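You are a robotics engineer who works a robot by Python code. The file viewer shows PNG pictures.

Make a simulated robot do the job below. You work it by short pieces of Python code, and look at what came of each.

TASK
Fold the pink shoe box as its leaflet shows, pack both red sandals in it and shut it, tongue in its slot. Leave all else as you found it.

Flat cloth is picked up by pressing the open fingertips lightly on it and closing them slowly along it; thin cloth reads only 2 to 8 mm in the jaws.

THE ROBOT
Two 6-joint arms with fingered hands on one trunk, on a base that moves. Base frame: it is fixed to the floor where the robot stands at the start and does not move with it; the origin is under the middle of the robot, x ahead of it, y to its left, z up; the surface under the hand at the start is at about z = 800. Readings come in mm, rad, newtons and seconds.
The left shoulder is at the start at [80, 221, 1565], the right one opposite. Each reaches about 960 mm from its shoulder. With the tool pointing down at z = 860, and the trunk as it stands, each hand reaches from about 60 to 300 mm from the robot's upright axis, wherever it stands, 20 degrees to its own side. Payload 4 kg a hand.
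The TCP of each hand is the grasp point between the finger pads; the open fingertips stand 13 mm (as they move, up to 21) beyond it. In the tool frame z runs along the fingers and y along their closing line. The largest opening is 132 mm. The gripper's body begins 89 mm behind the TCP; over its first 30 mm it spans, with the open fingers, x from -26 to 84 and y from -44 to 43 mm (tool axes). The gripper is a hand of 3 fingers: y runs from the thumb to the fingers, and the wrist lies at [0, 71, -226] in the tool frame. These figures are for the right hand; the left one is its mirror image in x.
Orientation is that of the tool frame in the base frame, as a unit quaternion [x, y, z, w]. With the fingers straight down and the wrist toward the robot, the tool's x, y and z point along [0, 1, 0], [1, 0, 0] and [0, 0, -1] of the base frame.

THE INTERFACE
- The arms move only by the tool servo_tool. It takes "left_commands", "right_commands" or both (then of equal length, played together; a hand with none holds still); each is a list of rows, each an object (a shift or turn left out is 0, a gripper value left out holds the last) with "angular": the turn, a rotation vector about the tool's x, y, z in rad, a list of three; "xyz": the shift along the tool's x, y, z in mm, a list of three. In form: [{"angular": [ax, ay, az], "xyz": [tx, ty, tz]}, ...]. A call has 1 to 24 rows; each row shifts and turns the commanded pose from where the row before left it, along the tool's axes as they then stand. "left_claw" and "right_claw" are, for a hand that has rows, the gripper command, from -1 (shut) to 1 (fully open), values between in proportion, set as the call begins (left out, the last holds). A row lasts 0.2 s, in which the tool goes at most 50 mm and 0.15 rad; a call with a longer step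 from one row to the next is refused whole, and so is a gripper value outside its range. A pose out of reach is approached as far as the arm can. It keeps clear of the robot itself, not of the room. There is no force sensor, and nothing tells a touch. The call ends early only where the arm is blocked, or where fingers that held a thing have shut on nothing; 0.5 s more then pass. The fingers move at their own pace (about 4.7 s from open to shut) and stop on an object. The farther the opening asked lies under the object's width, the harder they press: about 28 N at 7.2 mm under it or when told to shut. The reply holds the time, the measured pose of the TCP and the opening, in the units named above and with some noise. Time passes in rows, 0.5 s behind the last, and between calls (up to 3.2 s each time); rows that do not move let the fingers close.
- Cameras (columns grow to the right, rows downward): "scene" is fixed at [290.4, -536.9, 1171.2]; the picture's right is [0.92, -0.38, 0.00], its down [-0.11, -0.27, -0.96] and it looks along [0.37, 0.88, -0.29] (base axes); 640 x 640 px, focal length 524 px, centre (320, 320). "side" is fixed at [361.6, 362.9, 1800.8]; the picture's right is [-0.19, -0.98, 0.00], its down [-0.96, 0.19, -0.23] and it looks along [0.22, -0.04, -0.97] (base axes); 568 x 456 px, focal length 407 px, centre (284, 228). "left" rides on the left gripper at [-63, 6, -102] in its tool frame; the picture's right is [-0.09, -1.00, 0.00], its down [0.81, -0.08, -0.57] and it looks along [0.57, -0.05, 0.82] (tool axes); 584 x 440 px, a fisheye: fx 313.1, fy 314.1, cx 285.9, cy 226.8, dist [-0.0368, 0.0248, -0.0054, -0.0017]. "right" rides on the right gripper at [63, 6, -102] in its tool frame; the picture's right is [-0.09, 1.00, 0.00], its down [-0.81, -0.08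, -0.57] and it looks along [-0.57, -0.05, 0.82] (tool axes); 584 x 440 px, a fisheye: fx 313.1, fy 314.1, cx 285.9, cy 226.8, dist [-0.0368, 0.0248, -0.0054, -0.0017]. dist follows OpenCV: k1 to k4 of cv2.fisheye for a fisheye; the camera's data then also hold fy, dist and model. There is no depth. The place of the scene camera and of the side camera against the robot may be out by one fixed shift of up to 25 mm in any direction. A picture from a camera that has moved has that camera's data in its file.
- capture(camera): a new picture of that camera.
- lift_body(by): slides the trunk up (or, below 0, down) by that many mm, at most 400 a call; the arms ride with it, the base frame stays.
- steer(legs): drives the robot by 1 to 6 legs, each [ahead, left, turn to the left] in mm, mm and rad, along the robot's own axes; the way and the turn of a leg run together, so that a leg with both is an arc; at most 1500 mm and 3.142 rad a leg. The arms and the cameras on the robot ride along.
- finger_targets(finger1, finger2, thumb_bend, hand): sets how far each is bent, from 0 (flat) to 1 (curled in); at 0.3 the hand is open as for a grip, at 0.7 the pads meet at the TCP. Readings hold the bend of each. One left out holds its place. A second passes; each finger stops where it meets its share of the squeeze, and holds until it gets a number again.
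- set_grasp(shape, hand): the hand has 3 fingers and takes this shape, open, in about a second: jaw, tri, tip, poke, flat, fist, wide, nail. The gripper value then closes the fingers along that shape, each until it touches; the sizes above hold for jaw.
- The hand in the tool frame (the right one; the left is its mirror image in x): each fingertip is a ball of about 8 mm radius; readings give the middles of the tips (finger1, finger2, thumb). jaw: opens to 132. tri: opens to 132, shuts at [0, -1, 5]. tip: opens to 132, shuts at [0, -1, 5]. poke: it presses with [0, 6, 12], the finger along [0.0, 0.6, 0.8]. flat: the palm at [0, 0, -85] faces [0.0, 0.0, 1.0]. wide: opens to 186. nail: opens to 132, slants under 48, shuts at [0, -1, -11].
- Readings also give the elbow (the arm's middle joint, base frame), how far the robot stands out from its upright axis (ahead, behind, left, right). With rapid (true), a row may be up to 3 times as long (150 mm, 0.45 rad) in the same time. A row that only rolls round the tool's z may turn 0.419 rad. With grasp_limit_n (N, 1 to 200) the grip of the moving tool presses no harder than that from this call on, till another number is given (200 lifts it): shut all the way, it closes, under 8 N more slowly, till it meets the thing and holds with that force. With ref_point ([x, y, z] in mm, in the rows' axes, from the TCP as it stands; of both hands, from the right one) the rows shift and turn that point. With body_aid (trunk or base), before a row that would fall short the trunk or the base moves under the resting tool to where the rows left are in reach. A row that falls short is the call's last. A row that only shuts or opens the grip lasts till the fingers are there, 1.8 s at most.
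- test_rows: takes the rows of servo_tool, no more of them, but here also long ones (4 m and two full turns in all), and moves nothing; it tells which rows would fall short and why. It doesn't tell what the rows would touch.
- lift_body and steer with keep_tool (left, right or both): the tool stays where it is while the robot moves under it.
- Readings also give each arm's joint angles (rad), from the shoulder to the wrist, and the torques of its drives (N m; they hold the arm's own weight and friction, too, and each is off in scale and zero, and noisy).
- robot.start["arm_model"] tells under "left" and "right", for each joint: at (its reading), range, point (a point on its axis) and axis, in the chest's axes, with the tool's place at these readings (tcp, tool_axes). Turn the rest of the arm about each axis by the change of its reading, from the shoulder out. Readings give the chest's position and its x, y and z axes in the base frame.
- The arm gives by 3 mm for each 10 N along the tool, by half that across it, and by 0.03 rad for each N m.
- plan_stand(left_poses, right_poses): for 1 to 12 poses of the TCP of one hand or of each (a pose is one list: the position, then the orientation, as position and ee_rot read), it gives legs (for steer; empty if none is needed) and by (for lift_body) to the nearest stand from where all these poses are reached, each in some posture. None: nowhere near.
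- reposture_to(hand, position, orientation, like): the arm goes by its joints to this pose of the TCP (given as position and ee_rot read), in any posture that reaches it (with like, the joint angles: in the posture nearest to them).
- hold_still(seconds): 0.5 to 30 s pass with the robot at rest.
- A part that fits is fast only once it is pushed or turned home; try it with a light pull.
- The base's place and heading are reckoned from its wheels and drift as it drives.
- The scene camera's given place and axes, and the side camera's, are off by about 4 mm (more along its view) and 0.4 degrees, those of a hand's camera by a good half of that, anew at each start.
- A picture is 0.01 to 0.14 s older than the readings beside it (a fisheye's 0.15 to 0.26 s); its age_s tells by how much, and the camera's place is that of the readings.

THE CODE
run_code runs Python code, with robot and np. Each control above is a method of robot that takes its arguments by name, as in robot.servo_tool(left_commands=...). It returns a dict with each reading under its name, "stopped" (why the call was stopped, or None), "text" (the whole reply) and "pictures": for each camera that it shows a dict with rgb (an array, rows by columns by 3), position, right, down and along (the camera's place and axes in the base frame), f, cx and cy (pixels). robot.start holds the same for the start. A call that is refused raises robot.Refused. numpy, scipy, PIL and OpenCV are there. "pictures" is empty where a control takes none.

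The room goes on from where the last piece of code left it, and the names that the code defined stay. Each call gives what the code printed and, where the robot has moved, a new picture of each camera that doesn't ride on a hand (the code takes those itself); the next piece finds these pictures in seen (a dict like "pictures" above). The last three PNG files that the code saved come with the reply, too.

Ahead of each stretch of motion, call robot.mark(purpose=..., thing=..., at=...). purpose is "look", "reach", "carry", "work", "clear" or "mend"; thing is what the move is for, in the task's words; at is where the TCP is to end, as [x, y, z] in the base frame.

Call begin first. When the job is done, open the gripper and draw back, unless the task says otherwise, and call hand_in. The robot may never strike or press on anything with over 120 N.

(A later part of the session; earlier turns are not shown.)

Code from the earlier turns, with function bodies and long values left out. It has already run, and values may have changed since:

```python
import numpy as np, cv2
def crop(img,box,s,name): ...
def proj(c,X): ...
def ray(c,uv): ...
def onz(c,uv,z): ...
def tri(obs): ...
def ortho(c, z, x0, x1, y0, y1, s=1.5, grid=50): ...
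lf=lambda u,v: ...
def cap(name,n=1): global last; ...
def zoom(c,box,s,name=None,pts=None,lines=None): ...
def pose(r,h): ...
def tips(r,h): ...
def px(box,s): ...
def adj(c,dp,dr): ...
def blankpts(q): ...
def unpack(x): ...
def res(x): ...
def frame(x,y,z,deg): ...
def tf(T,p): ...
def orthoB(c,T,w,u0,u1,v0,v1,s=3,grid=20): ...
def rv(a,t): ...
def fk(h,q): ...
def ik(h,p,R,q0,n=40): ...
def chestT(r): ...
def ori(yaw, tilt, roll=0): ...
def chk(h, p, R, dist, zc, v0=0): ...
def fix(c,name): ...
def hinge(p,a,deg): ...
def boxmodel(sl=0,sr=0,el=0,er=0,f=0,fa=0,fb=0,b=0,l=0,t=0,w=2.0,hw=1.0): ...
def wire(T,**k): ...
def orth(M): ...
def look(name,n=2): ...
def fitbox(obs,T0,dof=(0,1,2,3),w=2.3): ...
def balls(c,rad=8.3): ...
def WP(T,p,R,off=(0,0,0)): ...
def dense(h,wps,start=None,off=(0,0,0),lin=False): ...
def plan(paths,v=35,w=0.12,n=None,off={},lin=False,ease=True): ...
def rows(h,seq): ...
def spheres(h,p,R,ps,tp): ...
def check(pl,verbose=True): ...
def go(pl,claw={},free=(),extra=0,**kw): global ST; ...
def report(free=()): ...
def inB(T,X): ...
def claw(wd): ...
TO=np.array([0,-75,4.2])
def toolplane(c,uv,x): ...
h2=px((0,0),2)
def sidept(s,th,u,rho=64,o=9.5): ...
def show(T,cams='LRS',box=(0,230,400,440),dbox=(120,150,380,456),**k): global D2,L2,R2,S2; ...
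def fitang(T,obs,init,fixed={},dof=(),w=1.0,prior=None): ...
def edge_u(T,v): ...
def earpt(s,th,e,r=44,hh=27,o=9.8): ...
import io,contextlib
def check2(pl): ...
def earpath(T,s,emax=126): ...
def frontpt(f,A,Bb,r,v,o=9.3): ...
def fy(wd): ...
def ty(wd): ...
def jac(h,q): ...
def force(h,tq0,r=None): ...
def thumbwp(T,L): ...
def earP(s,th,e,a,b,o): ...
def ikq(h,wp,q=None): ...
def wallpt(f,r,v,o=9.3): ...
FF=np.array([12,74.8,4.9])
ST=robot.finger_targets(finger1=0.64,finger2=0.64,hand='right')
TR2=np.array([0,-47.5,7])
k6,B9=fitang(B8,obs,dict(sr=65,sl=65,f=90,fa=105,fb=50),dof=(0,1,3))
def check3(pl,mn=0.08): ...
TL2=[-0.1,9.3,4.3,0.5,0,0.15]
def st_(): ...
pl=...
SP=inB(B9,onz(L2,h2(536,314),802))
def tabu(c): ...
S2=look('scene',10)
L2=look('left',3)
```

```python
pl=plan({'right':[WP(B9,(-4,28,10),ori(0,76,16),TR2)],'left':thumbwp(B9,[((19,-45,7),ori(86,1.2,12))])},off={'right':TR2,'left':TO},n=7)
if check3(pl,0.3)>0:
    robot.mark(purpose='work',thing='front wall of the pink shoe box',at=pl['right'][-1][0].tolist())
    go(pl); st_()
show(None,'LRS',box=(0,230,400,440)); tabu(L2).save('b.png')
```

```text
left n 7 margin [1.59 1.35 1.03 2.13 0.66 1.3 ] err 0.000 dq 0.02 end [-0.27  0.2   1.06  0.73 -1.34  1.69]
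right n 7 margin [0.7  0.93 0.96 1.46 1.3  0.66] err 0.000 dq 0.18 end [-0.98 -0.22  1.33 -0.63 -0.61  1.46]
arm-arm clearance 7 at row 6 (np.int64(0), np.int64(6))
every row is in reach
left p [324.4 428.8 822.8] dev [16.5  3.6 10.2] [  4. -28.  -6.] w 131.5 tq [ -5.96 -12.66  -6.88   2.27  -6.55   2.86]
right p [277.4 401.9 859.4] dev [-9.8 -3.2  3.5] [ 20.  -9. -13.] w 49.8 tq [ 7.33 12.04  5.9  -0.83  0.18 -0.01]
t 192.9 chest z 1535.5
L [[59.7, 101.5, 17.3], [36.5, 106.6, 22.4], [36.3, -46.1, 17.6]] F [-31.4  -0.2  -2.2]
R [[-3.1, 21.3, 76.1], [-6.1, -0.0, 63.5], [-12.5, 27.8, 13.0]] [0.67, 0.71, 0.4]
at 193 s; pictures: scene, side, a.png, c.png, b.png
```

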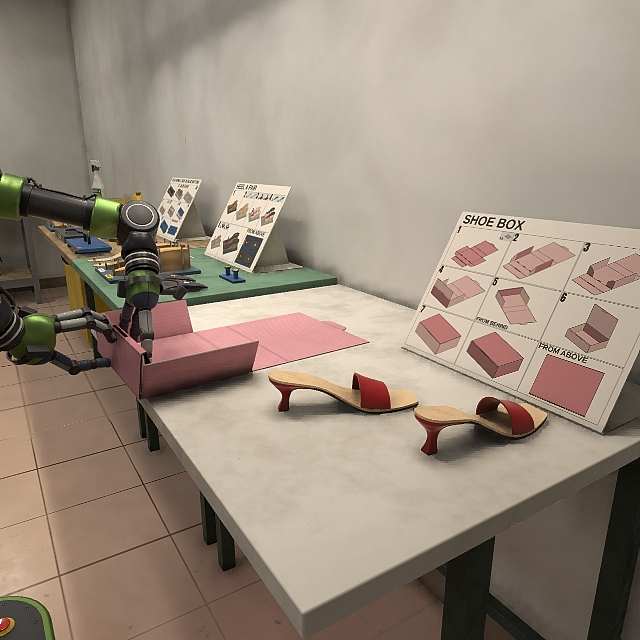

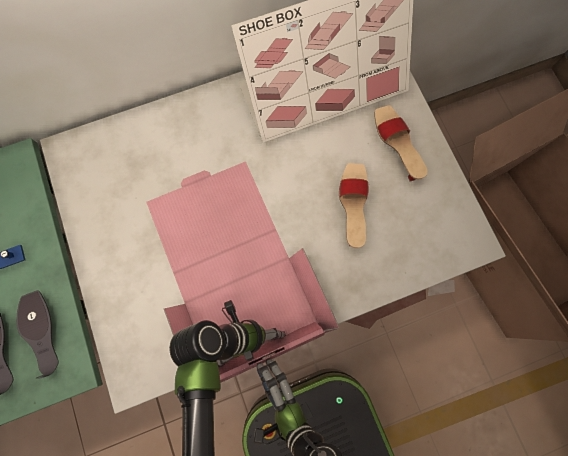

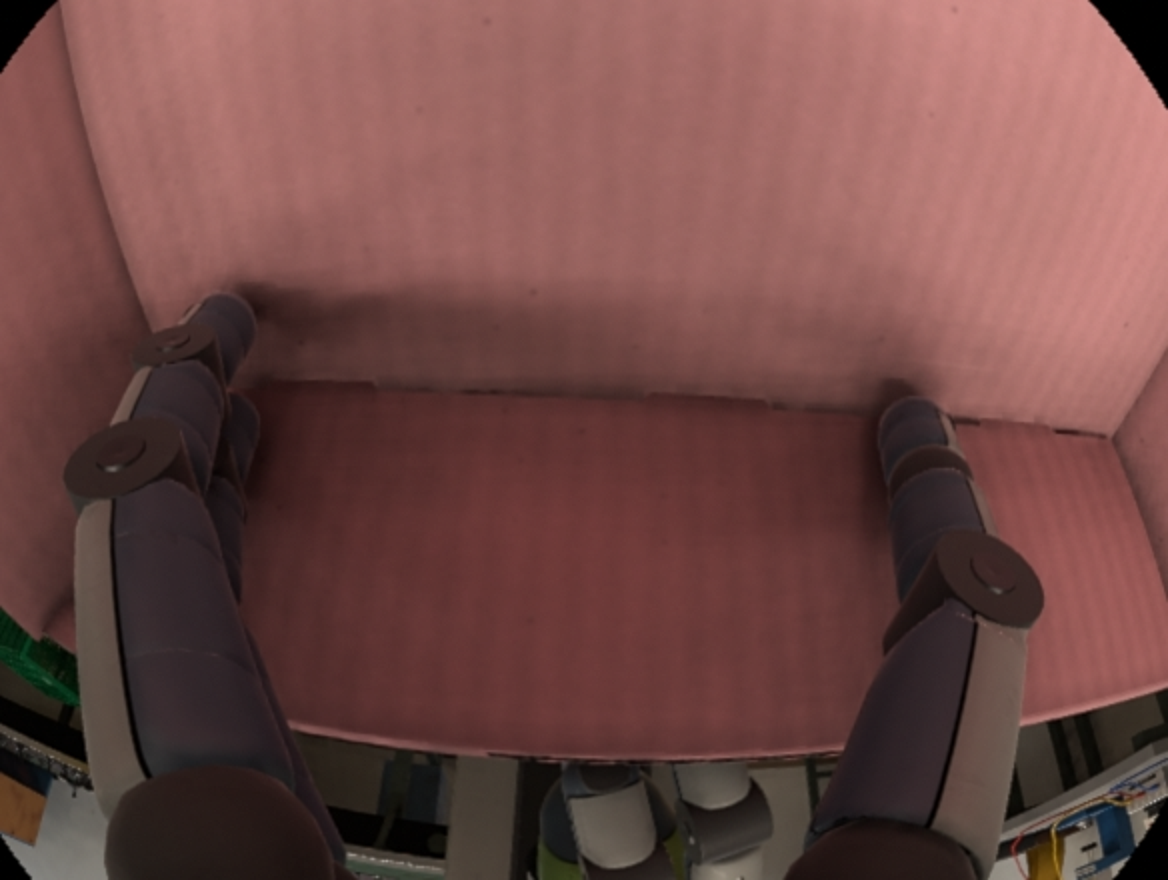

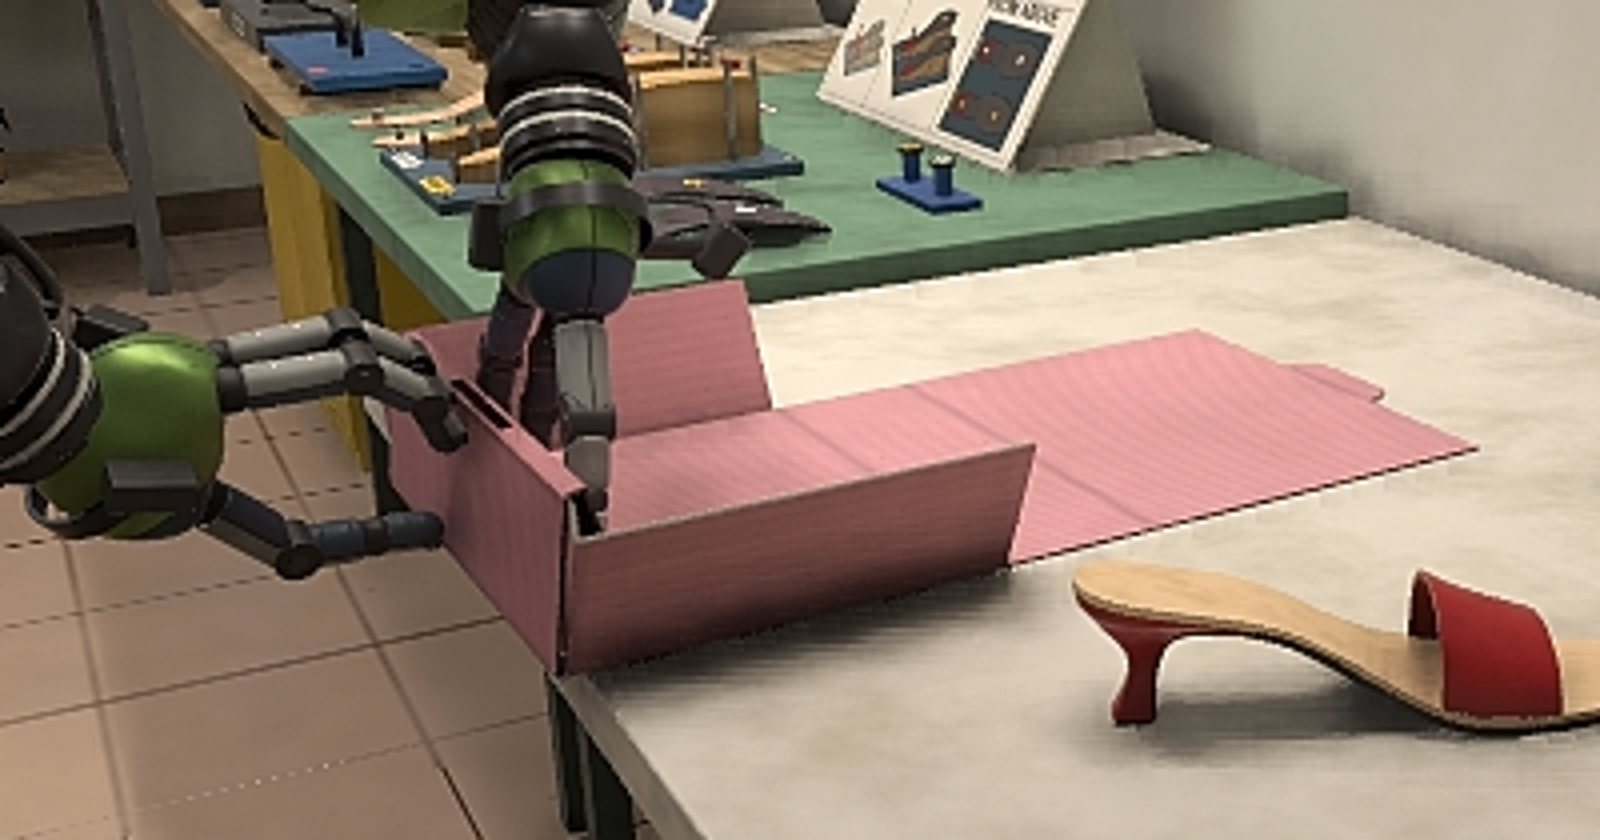

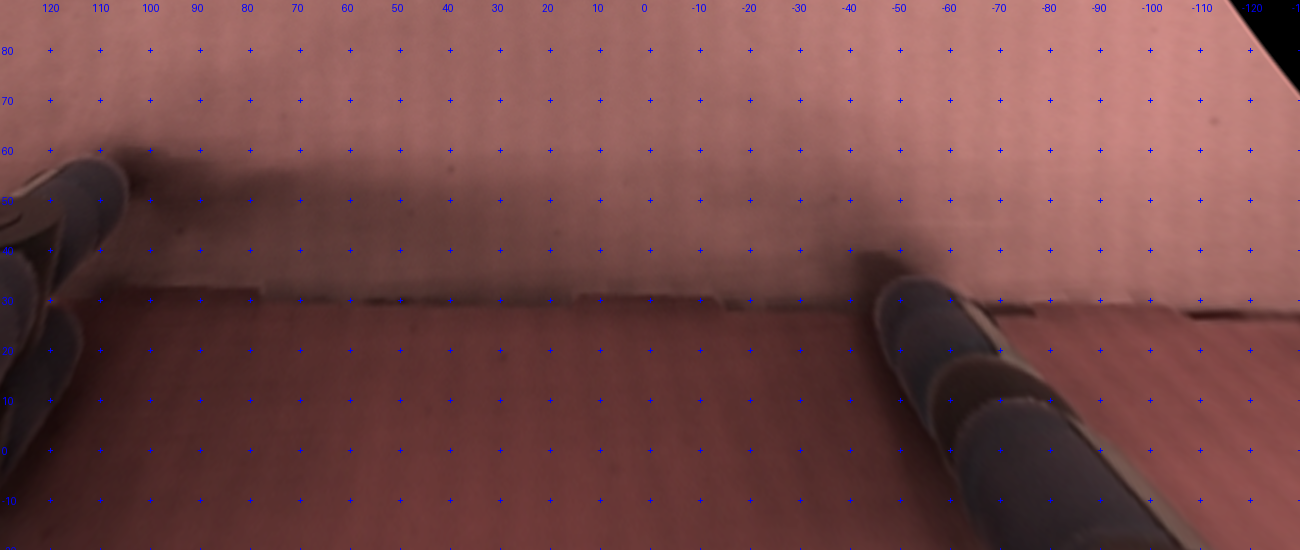

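```python
pl=plan({'right':[WP(B9,(-6,28,10),ori(0,69,16),TR2)]},off={'right':TR2},n=3)
robot.mark(purpose='work',thing='front wall of the pink shoe box',at=pl['right'][-1][0].tolist())
ok=go(pl,extra=3); st_(); Sx=look('scene',3); zoom(Sx,(60,290,220,410),6,'a.png')
if ok:
    pl=plan({'right':[WP(B9,(-3,28,10),ori(0,95,17),TR2)],'left':thumbwp(B9,[((6,-45,7.5),ori(86,1.0,12))])},off={'right':TR2,'left':TO},n=9)
    if check3(pl,0.3)>-10:
        robot.mark(purpose='work',thing='inner flap of the pink shoe box',at=pl['left'][-1][0].tolist())
        go(pl); st_()
S2=look('scene',3); zoom(S2,(60,290,220,410),6,'b.png'); L2=look('left'); tabu(L2).save('c.png')
```

```text
left p [323.9 427.7 821.1] dev [16.   2.5  8.5] [  5. -26.  -6.] w 131.3 tq [ -6.31 -11.6   -5.7    2.19  -5.95   2.7 ]
right p [283.3 404.4 857.8] dev [-7.5 -1.9  2.8] [ 18.  -1. -18.] w 39.9 tq [ 7.79 10.75  7.33 -1.46  0.71  0.07]
t 194.7 chest z 1535.2
L [[58.9, 100.6, 15.7], [34.5, 105.2, 21.3], [35.5, -47.2, 16.2]] F [-29.1  -1.   -2.6]
R [[-2.7, 25.2, 65.0], [-5.1, 3.1, 53.5], [-13.5, 29.1, 12.1]] [0.73, 0.75, 0.4]
left n 9 margin [1.59 1.31 1.03 2.13 0.67 1.3 ] err 0.000 dq 0.02 end [-0.28  0.15  1.11  0.73 -1.34  1.71]
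right n 9 margin [0.69 0.92 0.89 1.41 1.27 0.6 ] err 0.000 dq 0.18 end [-1.18 -0.09  0.93 -1.45 -0.74  2.4 ]
arm-arm clearance 13 at row 0 (np.int64(0), np.int64(7))
every row is in reach
left p [305.2 424.8 816.5] dev [10.   2.6  3.6] [ -5. -18.  -4.] w 131.4 tq [-3.47 -3.92 -0.83  1.71 -4.19  1.95]
right p [268.4 401.4 850.9] dev [-4.5  0.1 -3.8] [ 9. 28.  3.] w 56.4 tq [ 3.16  9.94  6.44 -0.94 -0.41  0.06]
t 197.1 chest z 1535.4
L [[39.4, 103.1, 10.3], [14.7, 95.2, 11.3], [15.5, -40.5, 10.2]] F [-19.7   1.    3.3]
R [[-12.8, 19.1, 76.7], [-14.1, 1.0, 58.4], [-9.7, 30.4, 5.4]] [0.61, 0.68, 0.41]
at 197 s; pictures: scene, side, a.png, b.png, c.png
```

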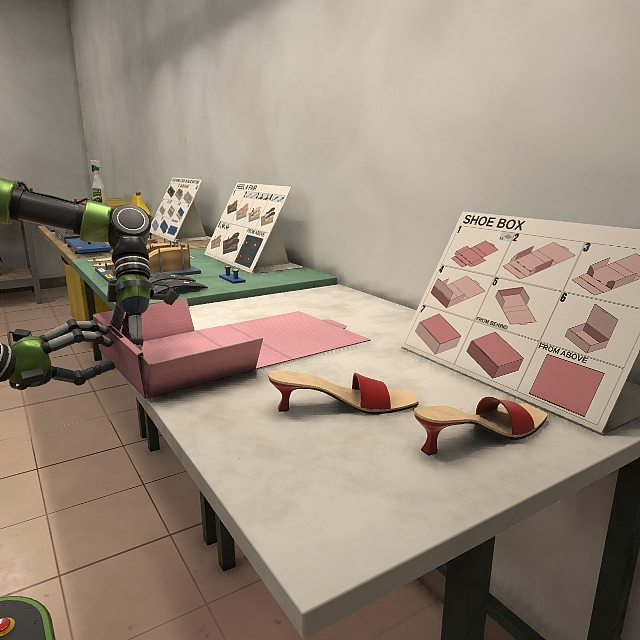

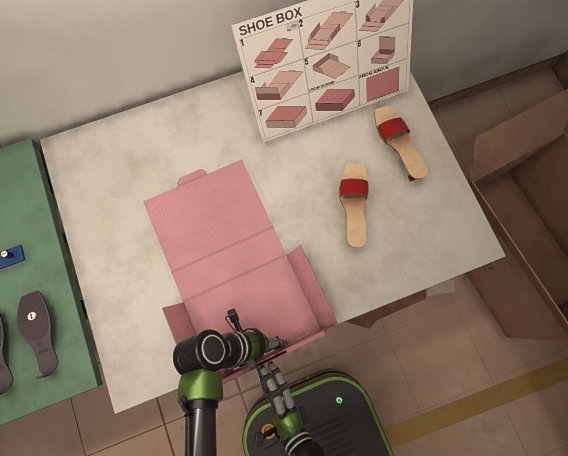

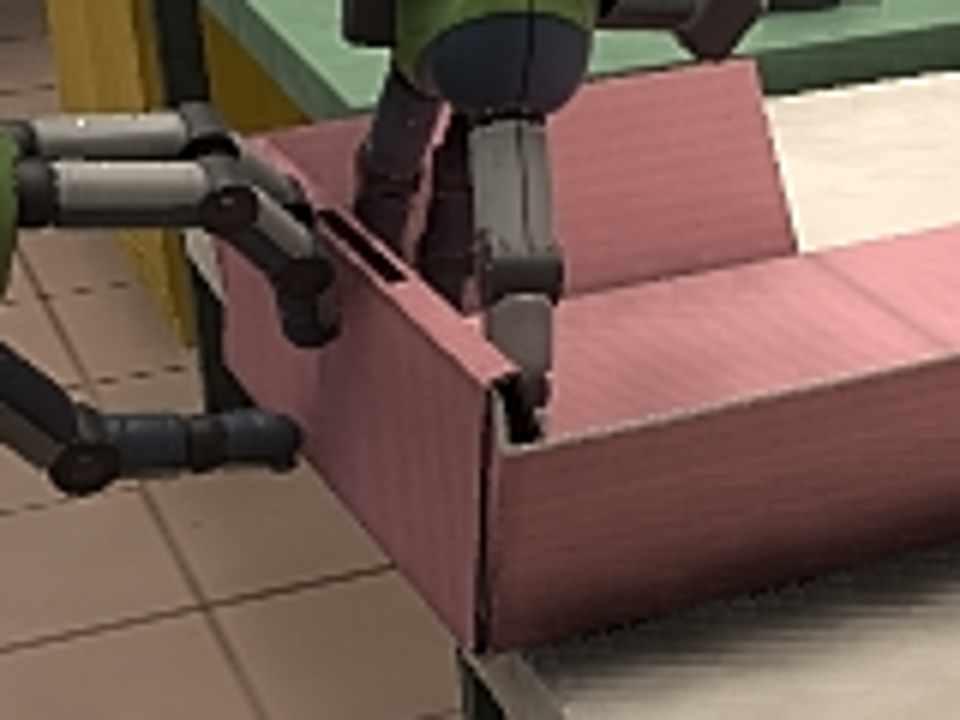

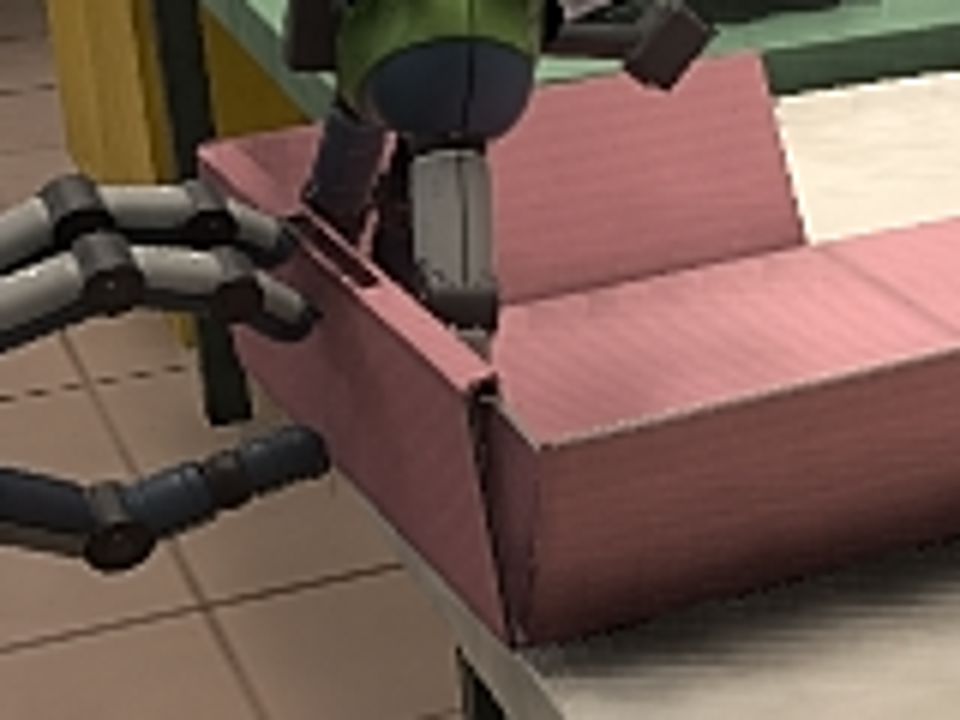

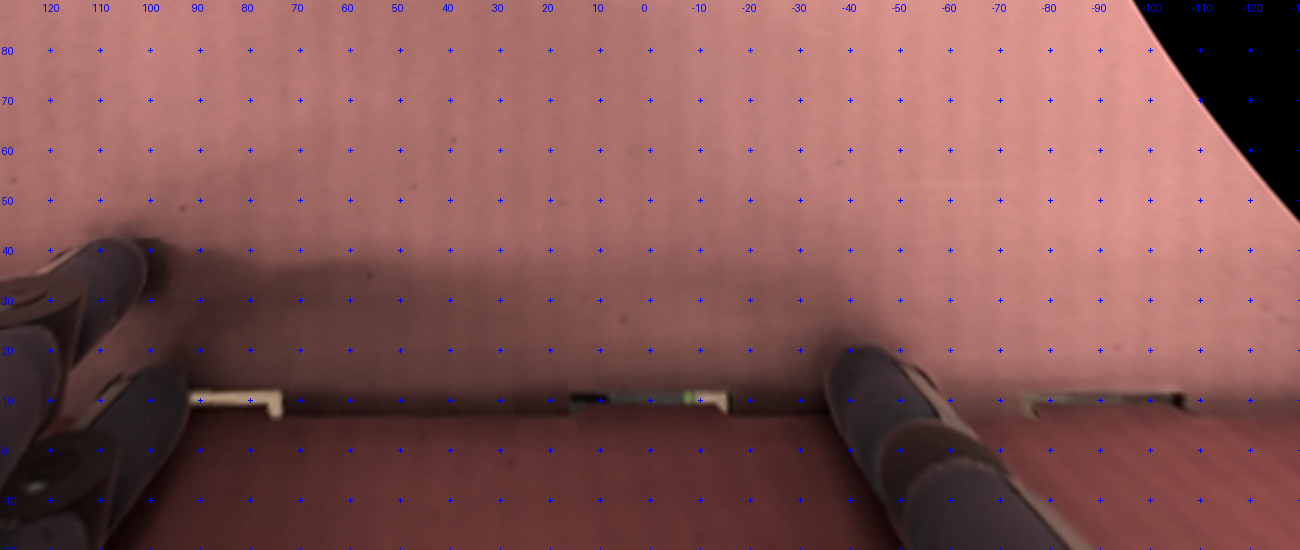

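```python
L2=look('left',4); S2=look('scene',8)
zoom(L2,(0,0,584,440),2,'a.png'); zoom(L2,(290,180,420,240),9,'b.png'); zoom(S2,(122,340,162,405),14,'c.png')
```

```text
at 197 s; pictures: a.png, b.png, c.png
```

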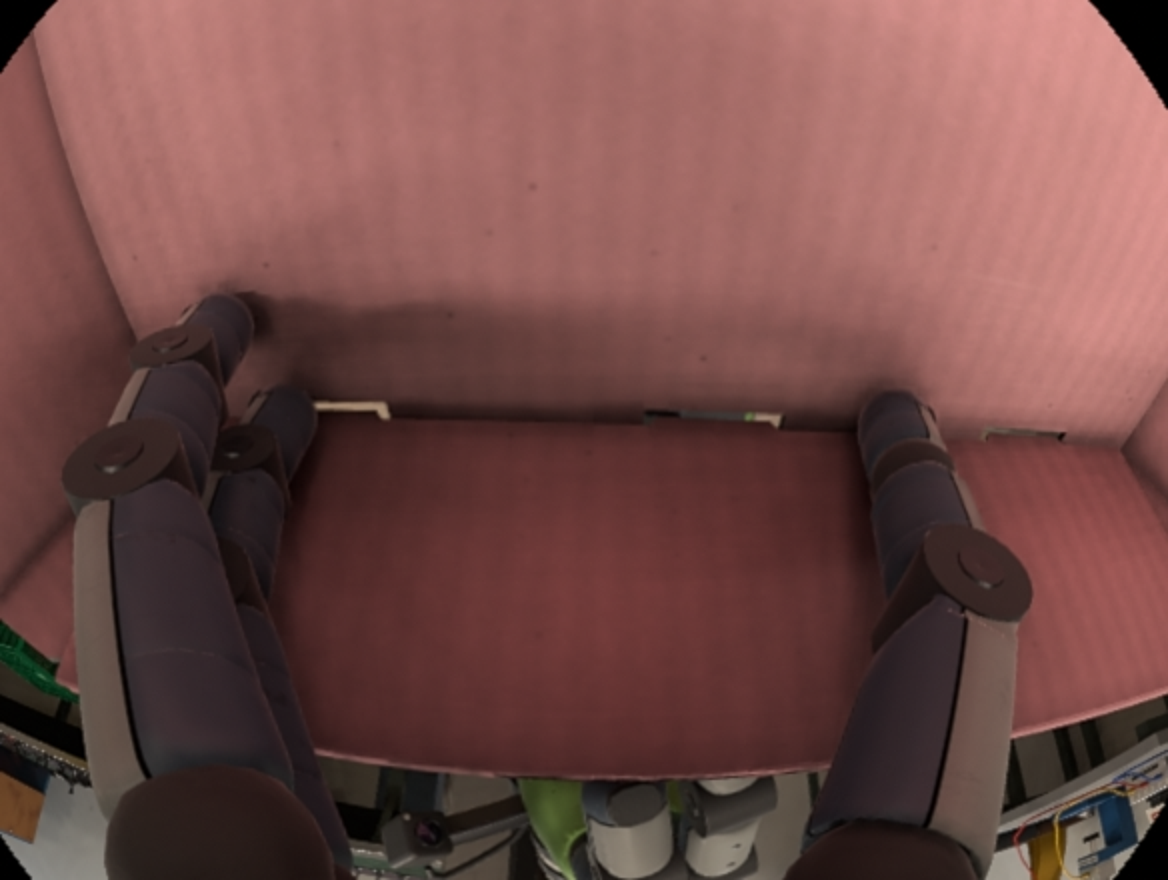

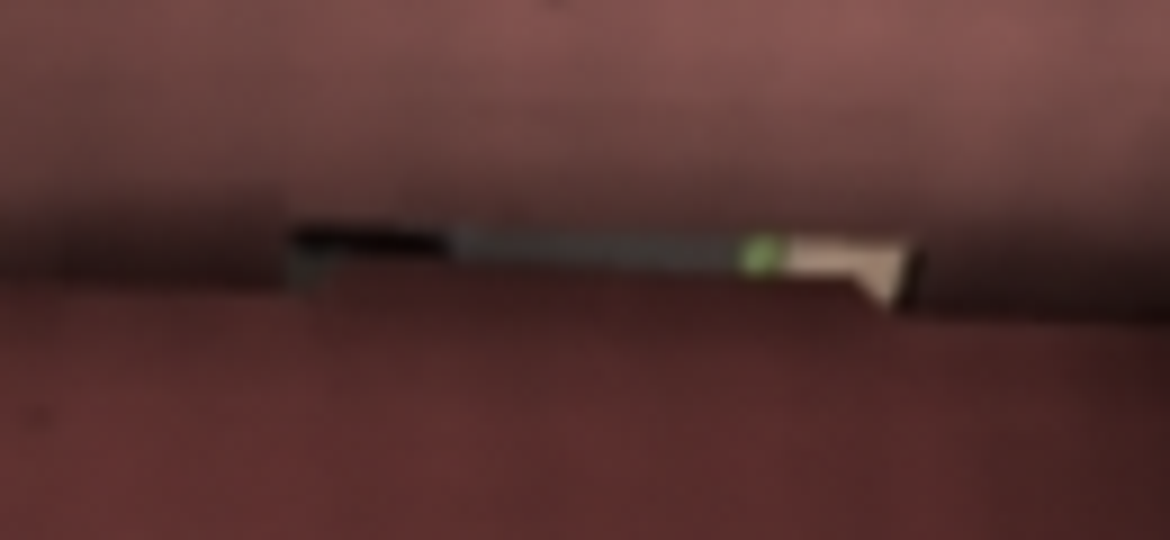

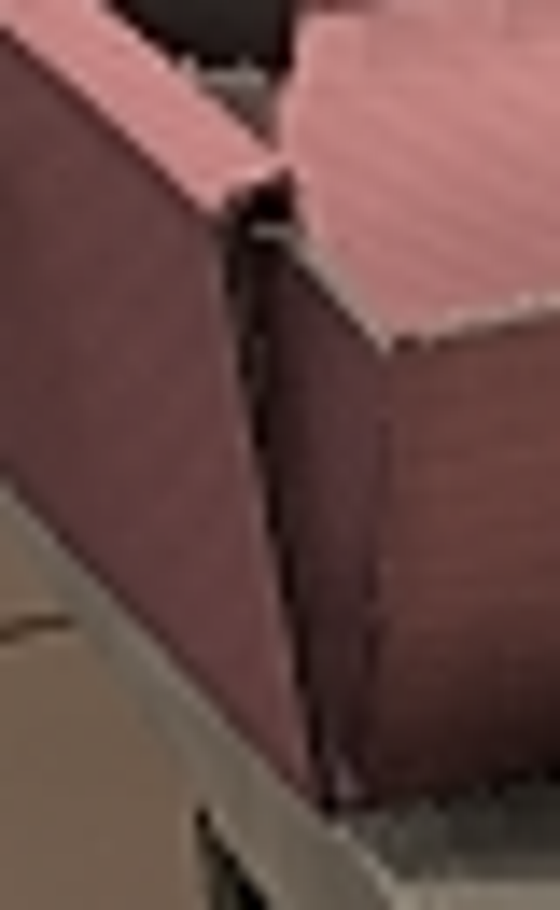

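```python
pl=plan({'right':[WP(B9,(-4.5,28,11),ori(0,87,17),TR2)],'left':thumbwp(B9,[((9,-45,6),ori(86,0.6,12))])},off={'right':TR2,'left':TO},n=4)
if check3(pl,0.3)>-10:
    robot.mark(purpose='work',thing='tabs of the pink shoe box',at=pl['right'][-1][0].tolist())
    go(pl,extra=1); st_()
L2=look('left',4); S2=look('scene',8)
zoom(S2,(60,290,220,410),6,'a.png'); zoom(L2,(290,180,420,240),9,'b.png'); zoom(S2,(122,340,162,405),14,'c.png')
```

```text
left n 4 margin [1.59 1.31 1.06 2.12 0.67 1.3 ] err 0.000 dq 0.02 end [-0.28  0.16  1.1   0.74 -1.33  1.69]
right n 4 margin [0.7  0.98 0.94 1.46 1.29 0.66] err 0.000 dq 0.13 end [-1.11 -0.17  1.14 -1.15 -0.63  2.05]
arm-arm clearance 2 at row 3 (np.int64(0), np.int64(6))
every row is in reach
left p [304.8 425.1 813.7] dev [6.8 2.2 2.8] [  9. -13.  -2.] w 131.4 tq [-3.78 -1.65 -0.04  1.97 -2.68  1.22]
right p [274.8 402.5 855.2] dev [-3.1  0.4 -1.5] [16.  7. -3.] w 56.6 tq [ 2.86  7.69  5.16 -0.84  0.   -0.07]
t 198.7 chest z 1534.6
L [[38.3, 103.4, 8.4], [15.5, 109.9, 14.4], [16.6, -43.3, 8.1]] F [-14.3  -3.4  -2.3]
R [[-4.8, 20.1, 78.8], [-6.9, 1.0, 61.0], [-8.6, 30.4, 7.0]] [0.62, 0.69, 0.4]
at 199 s; pictures: scene, side, a.png, b.png, c.png
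```

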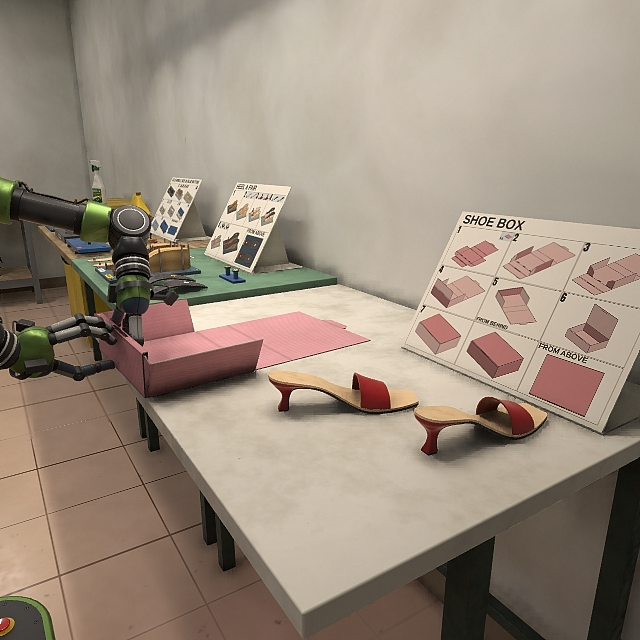

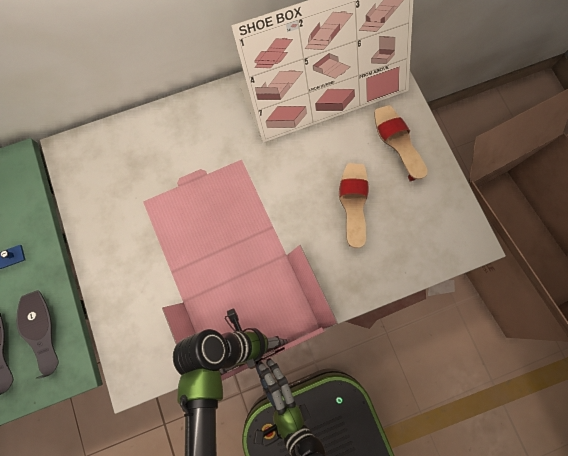

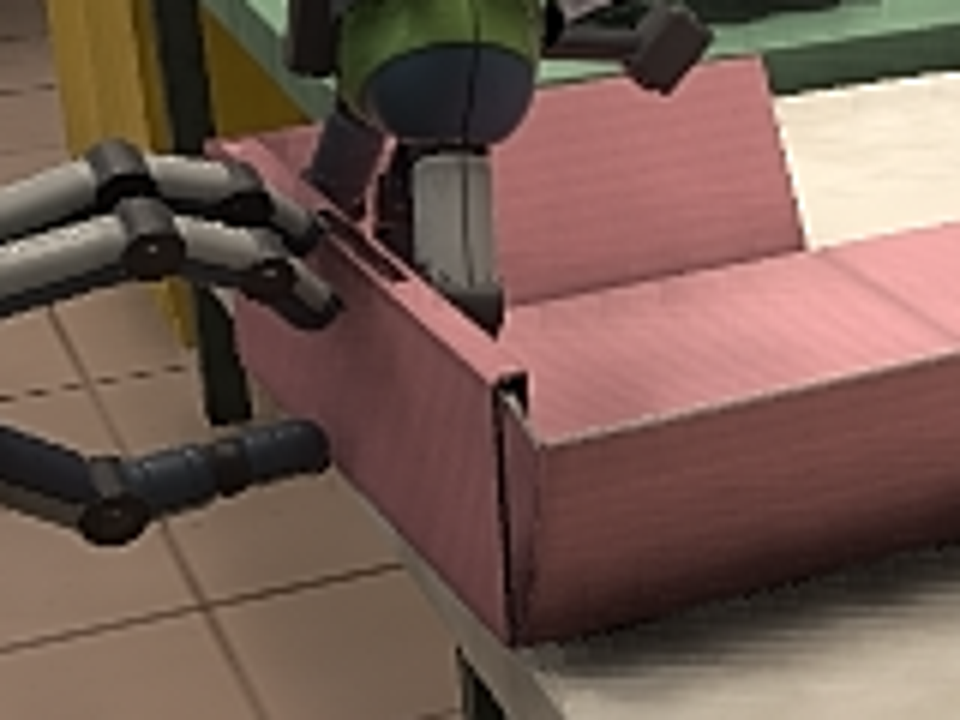

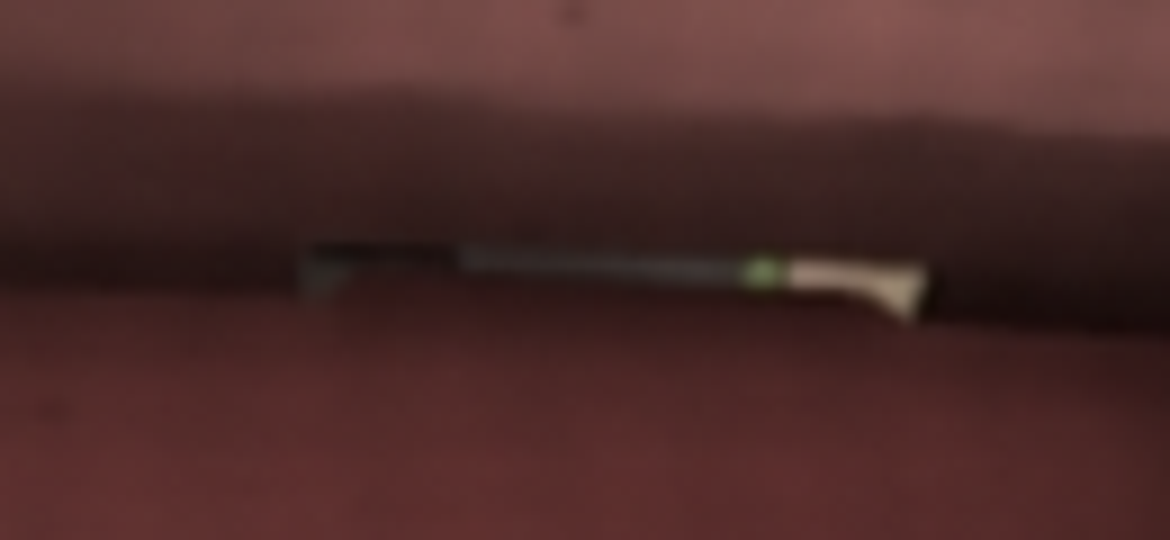

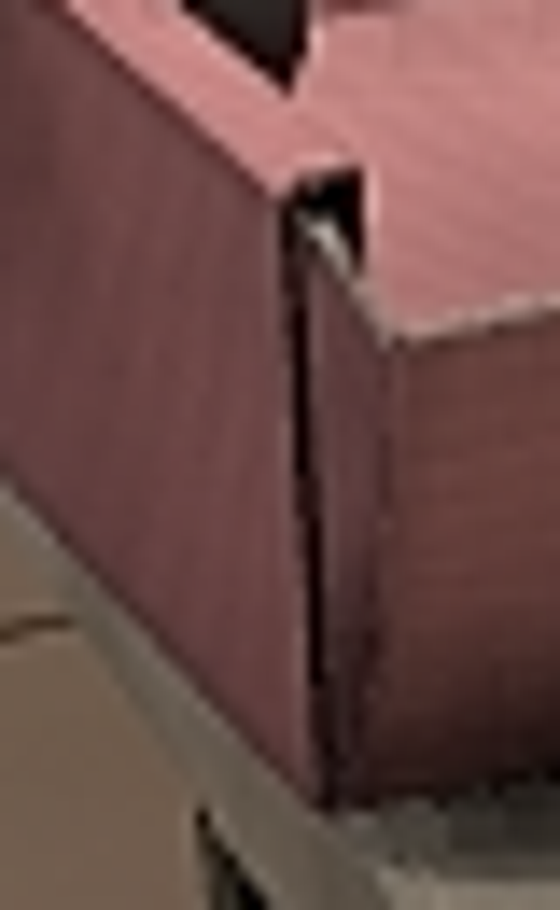

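```python
report()
show(None,'LRS')
import inspect
```

```text
left p [304.8 425.1 813.7] dev [6.8 2.2 2.8] [  9. -13.  -2.] w 131.4 tq [-3.78 -1.65 -0.04  1.97 -2.68  1.22]
right p [274.8 402.5 855.2] dev [-3.1  0.4 -1.5] [16.  7. -3.] w 56.6 tq [ 2.86  7.69  5.16 -0.84  0.   -0.07]
t 198.7 chest z 1534.6
at 199 s; pictures: a.png, b.png, c.png
```

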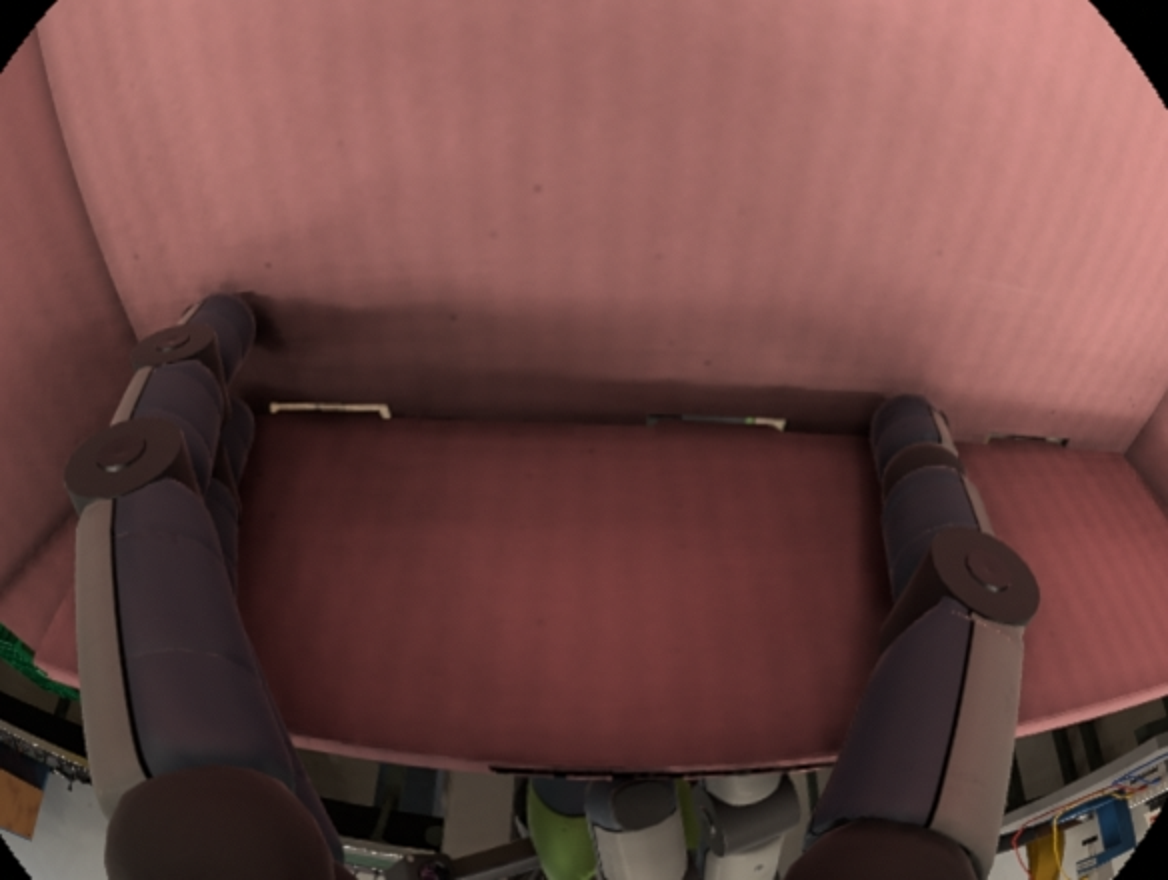

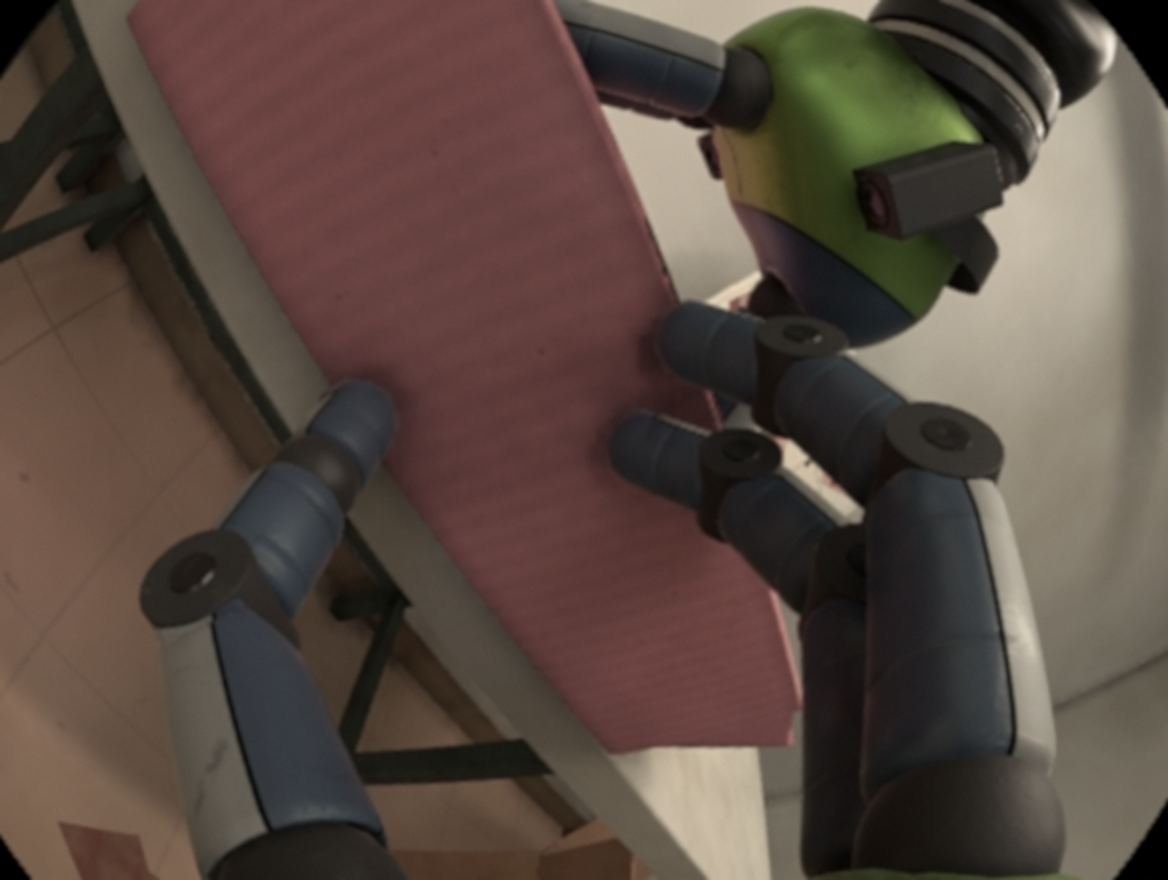

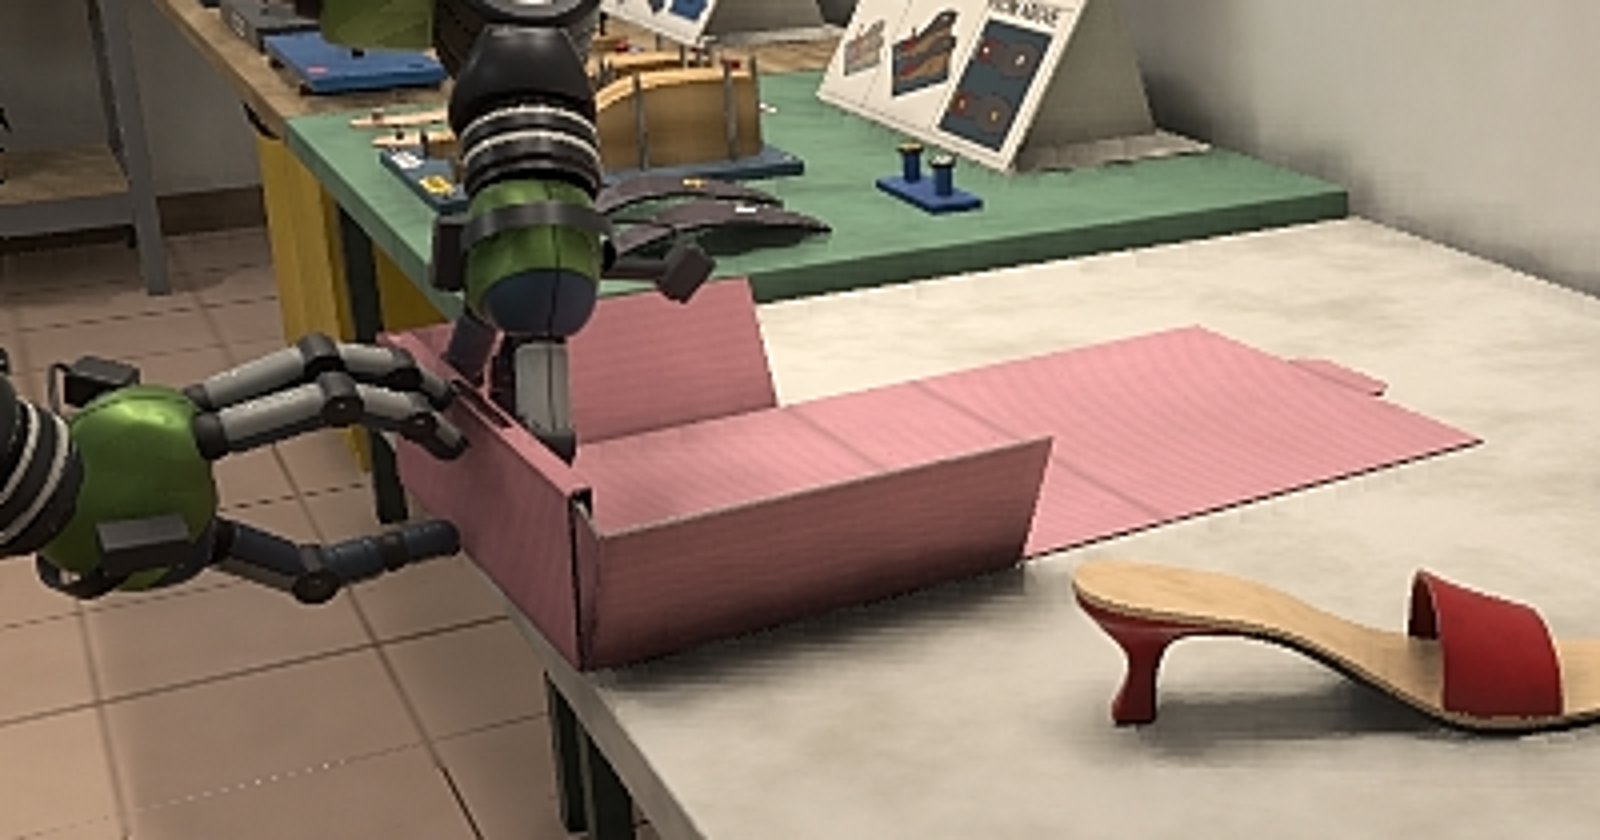

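```python
L2=look('left',4); S2=look('scene',5); D2=look('side',4)
zoom(L2,(110,170,560,260),3,'a.png',None,None)
zoom(S2,(120,330,190,410),12,'b.png',None,None)
zoom(D2,(120,100,460,456),3,'c.png',None,None)
```

```text
at 199 s; pictures: a.png, b.png, c.png
```

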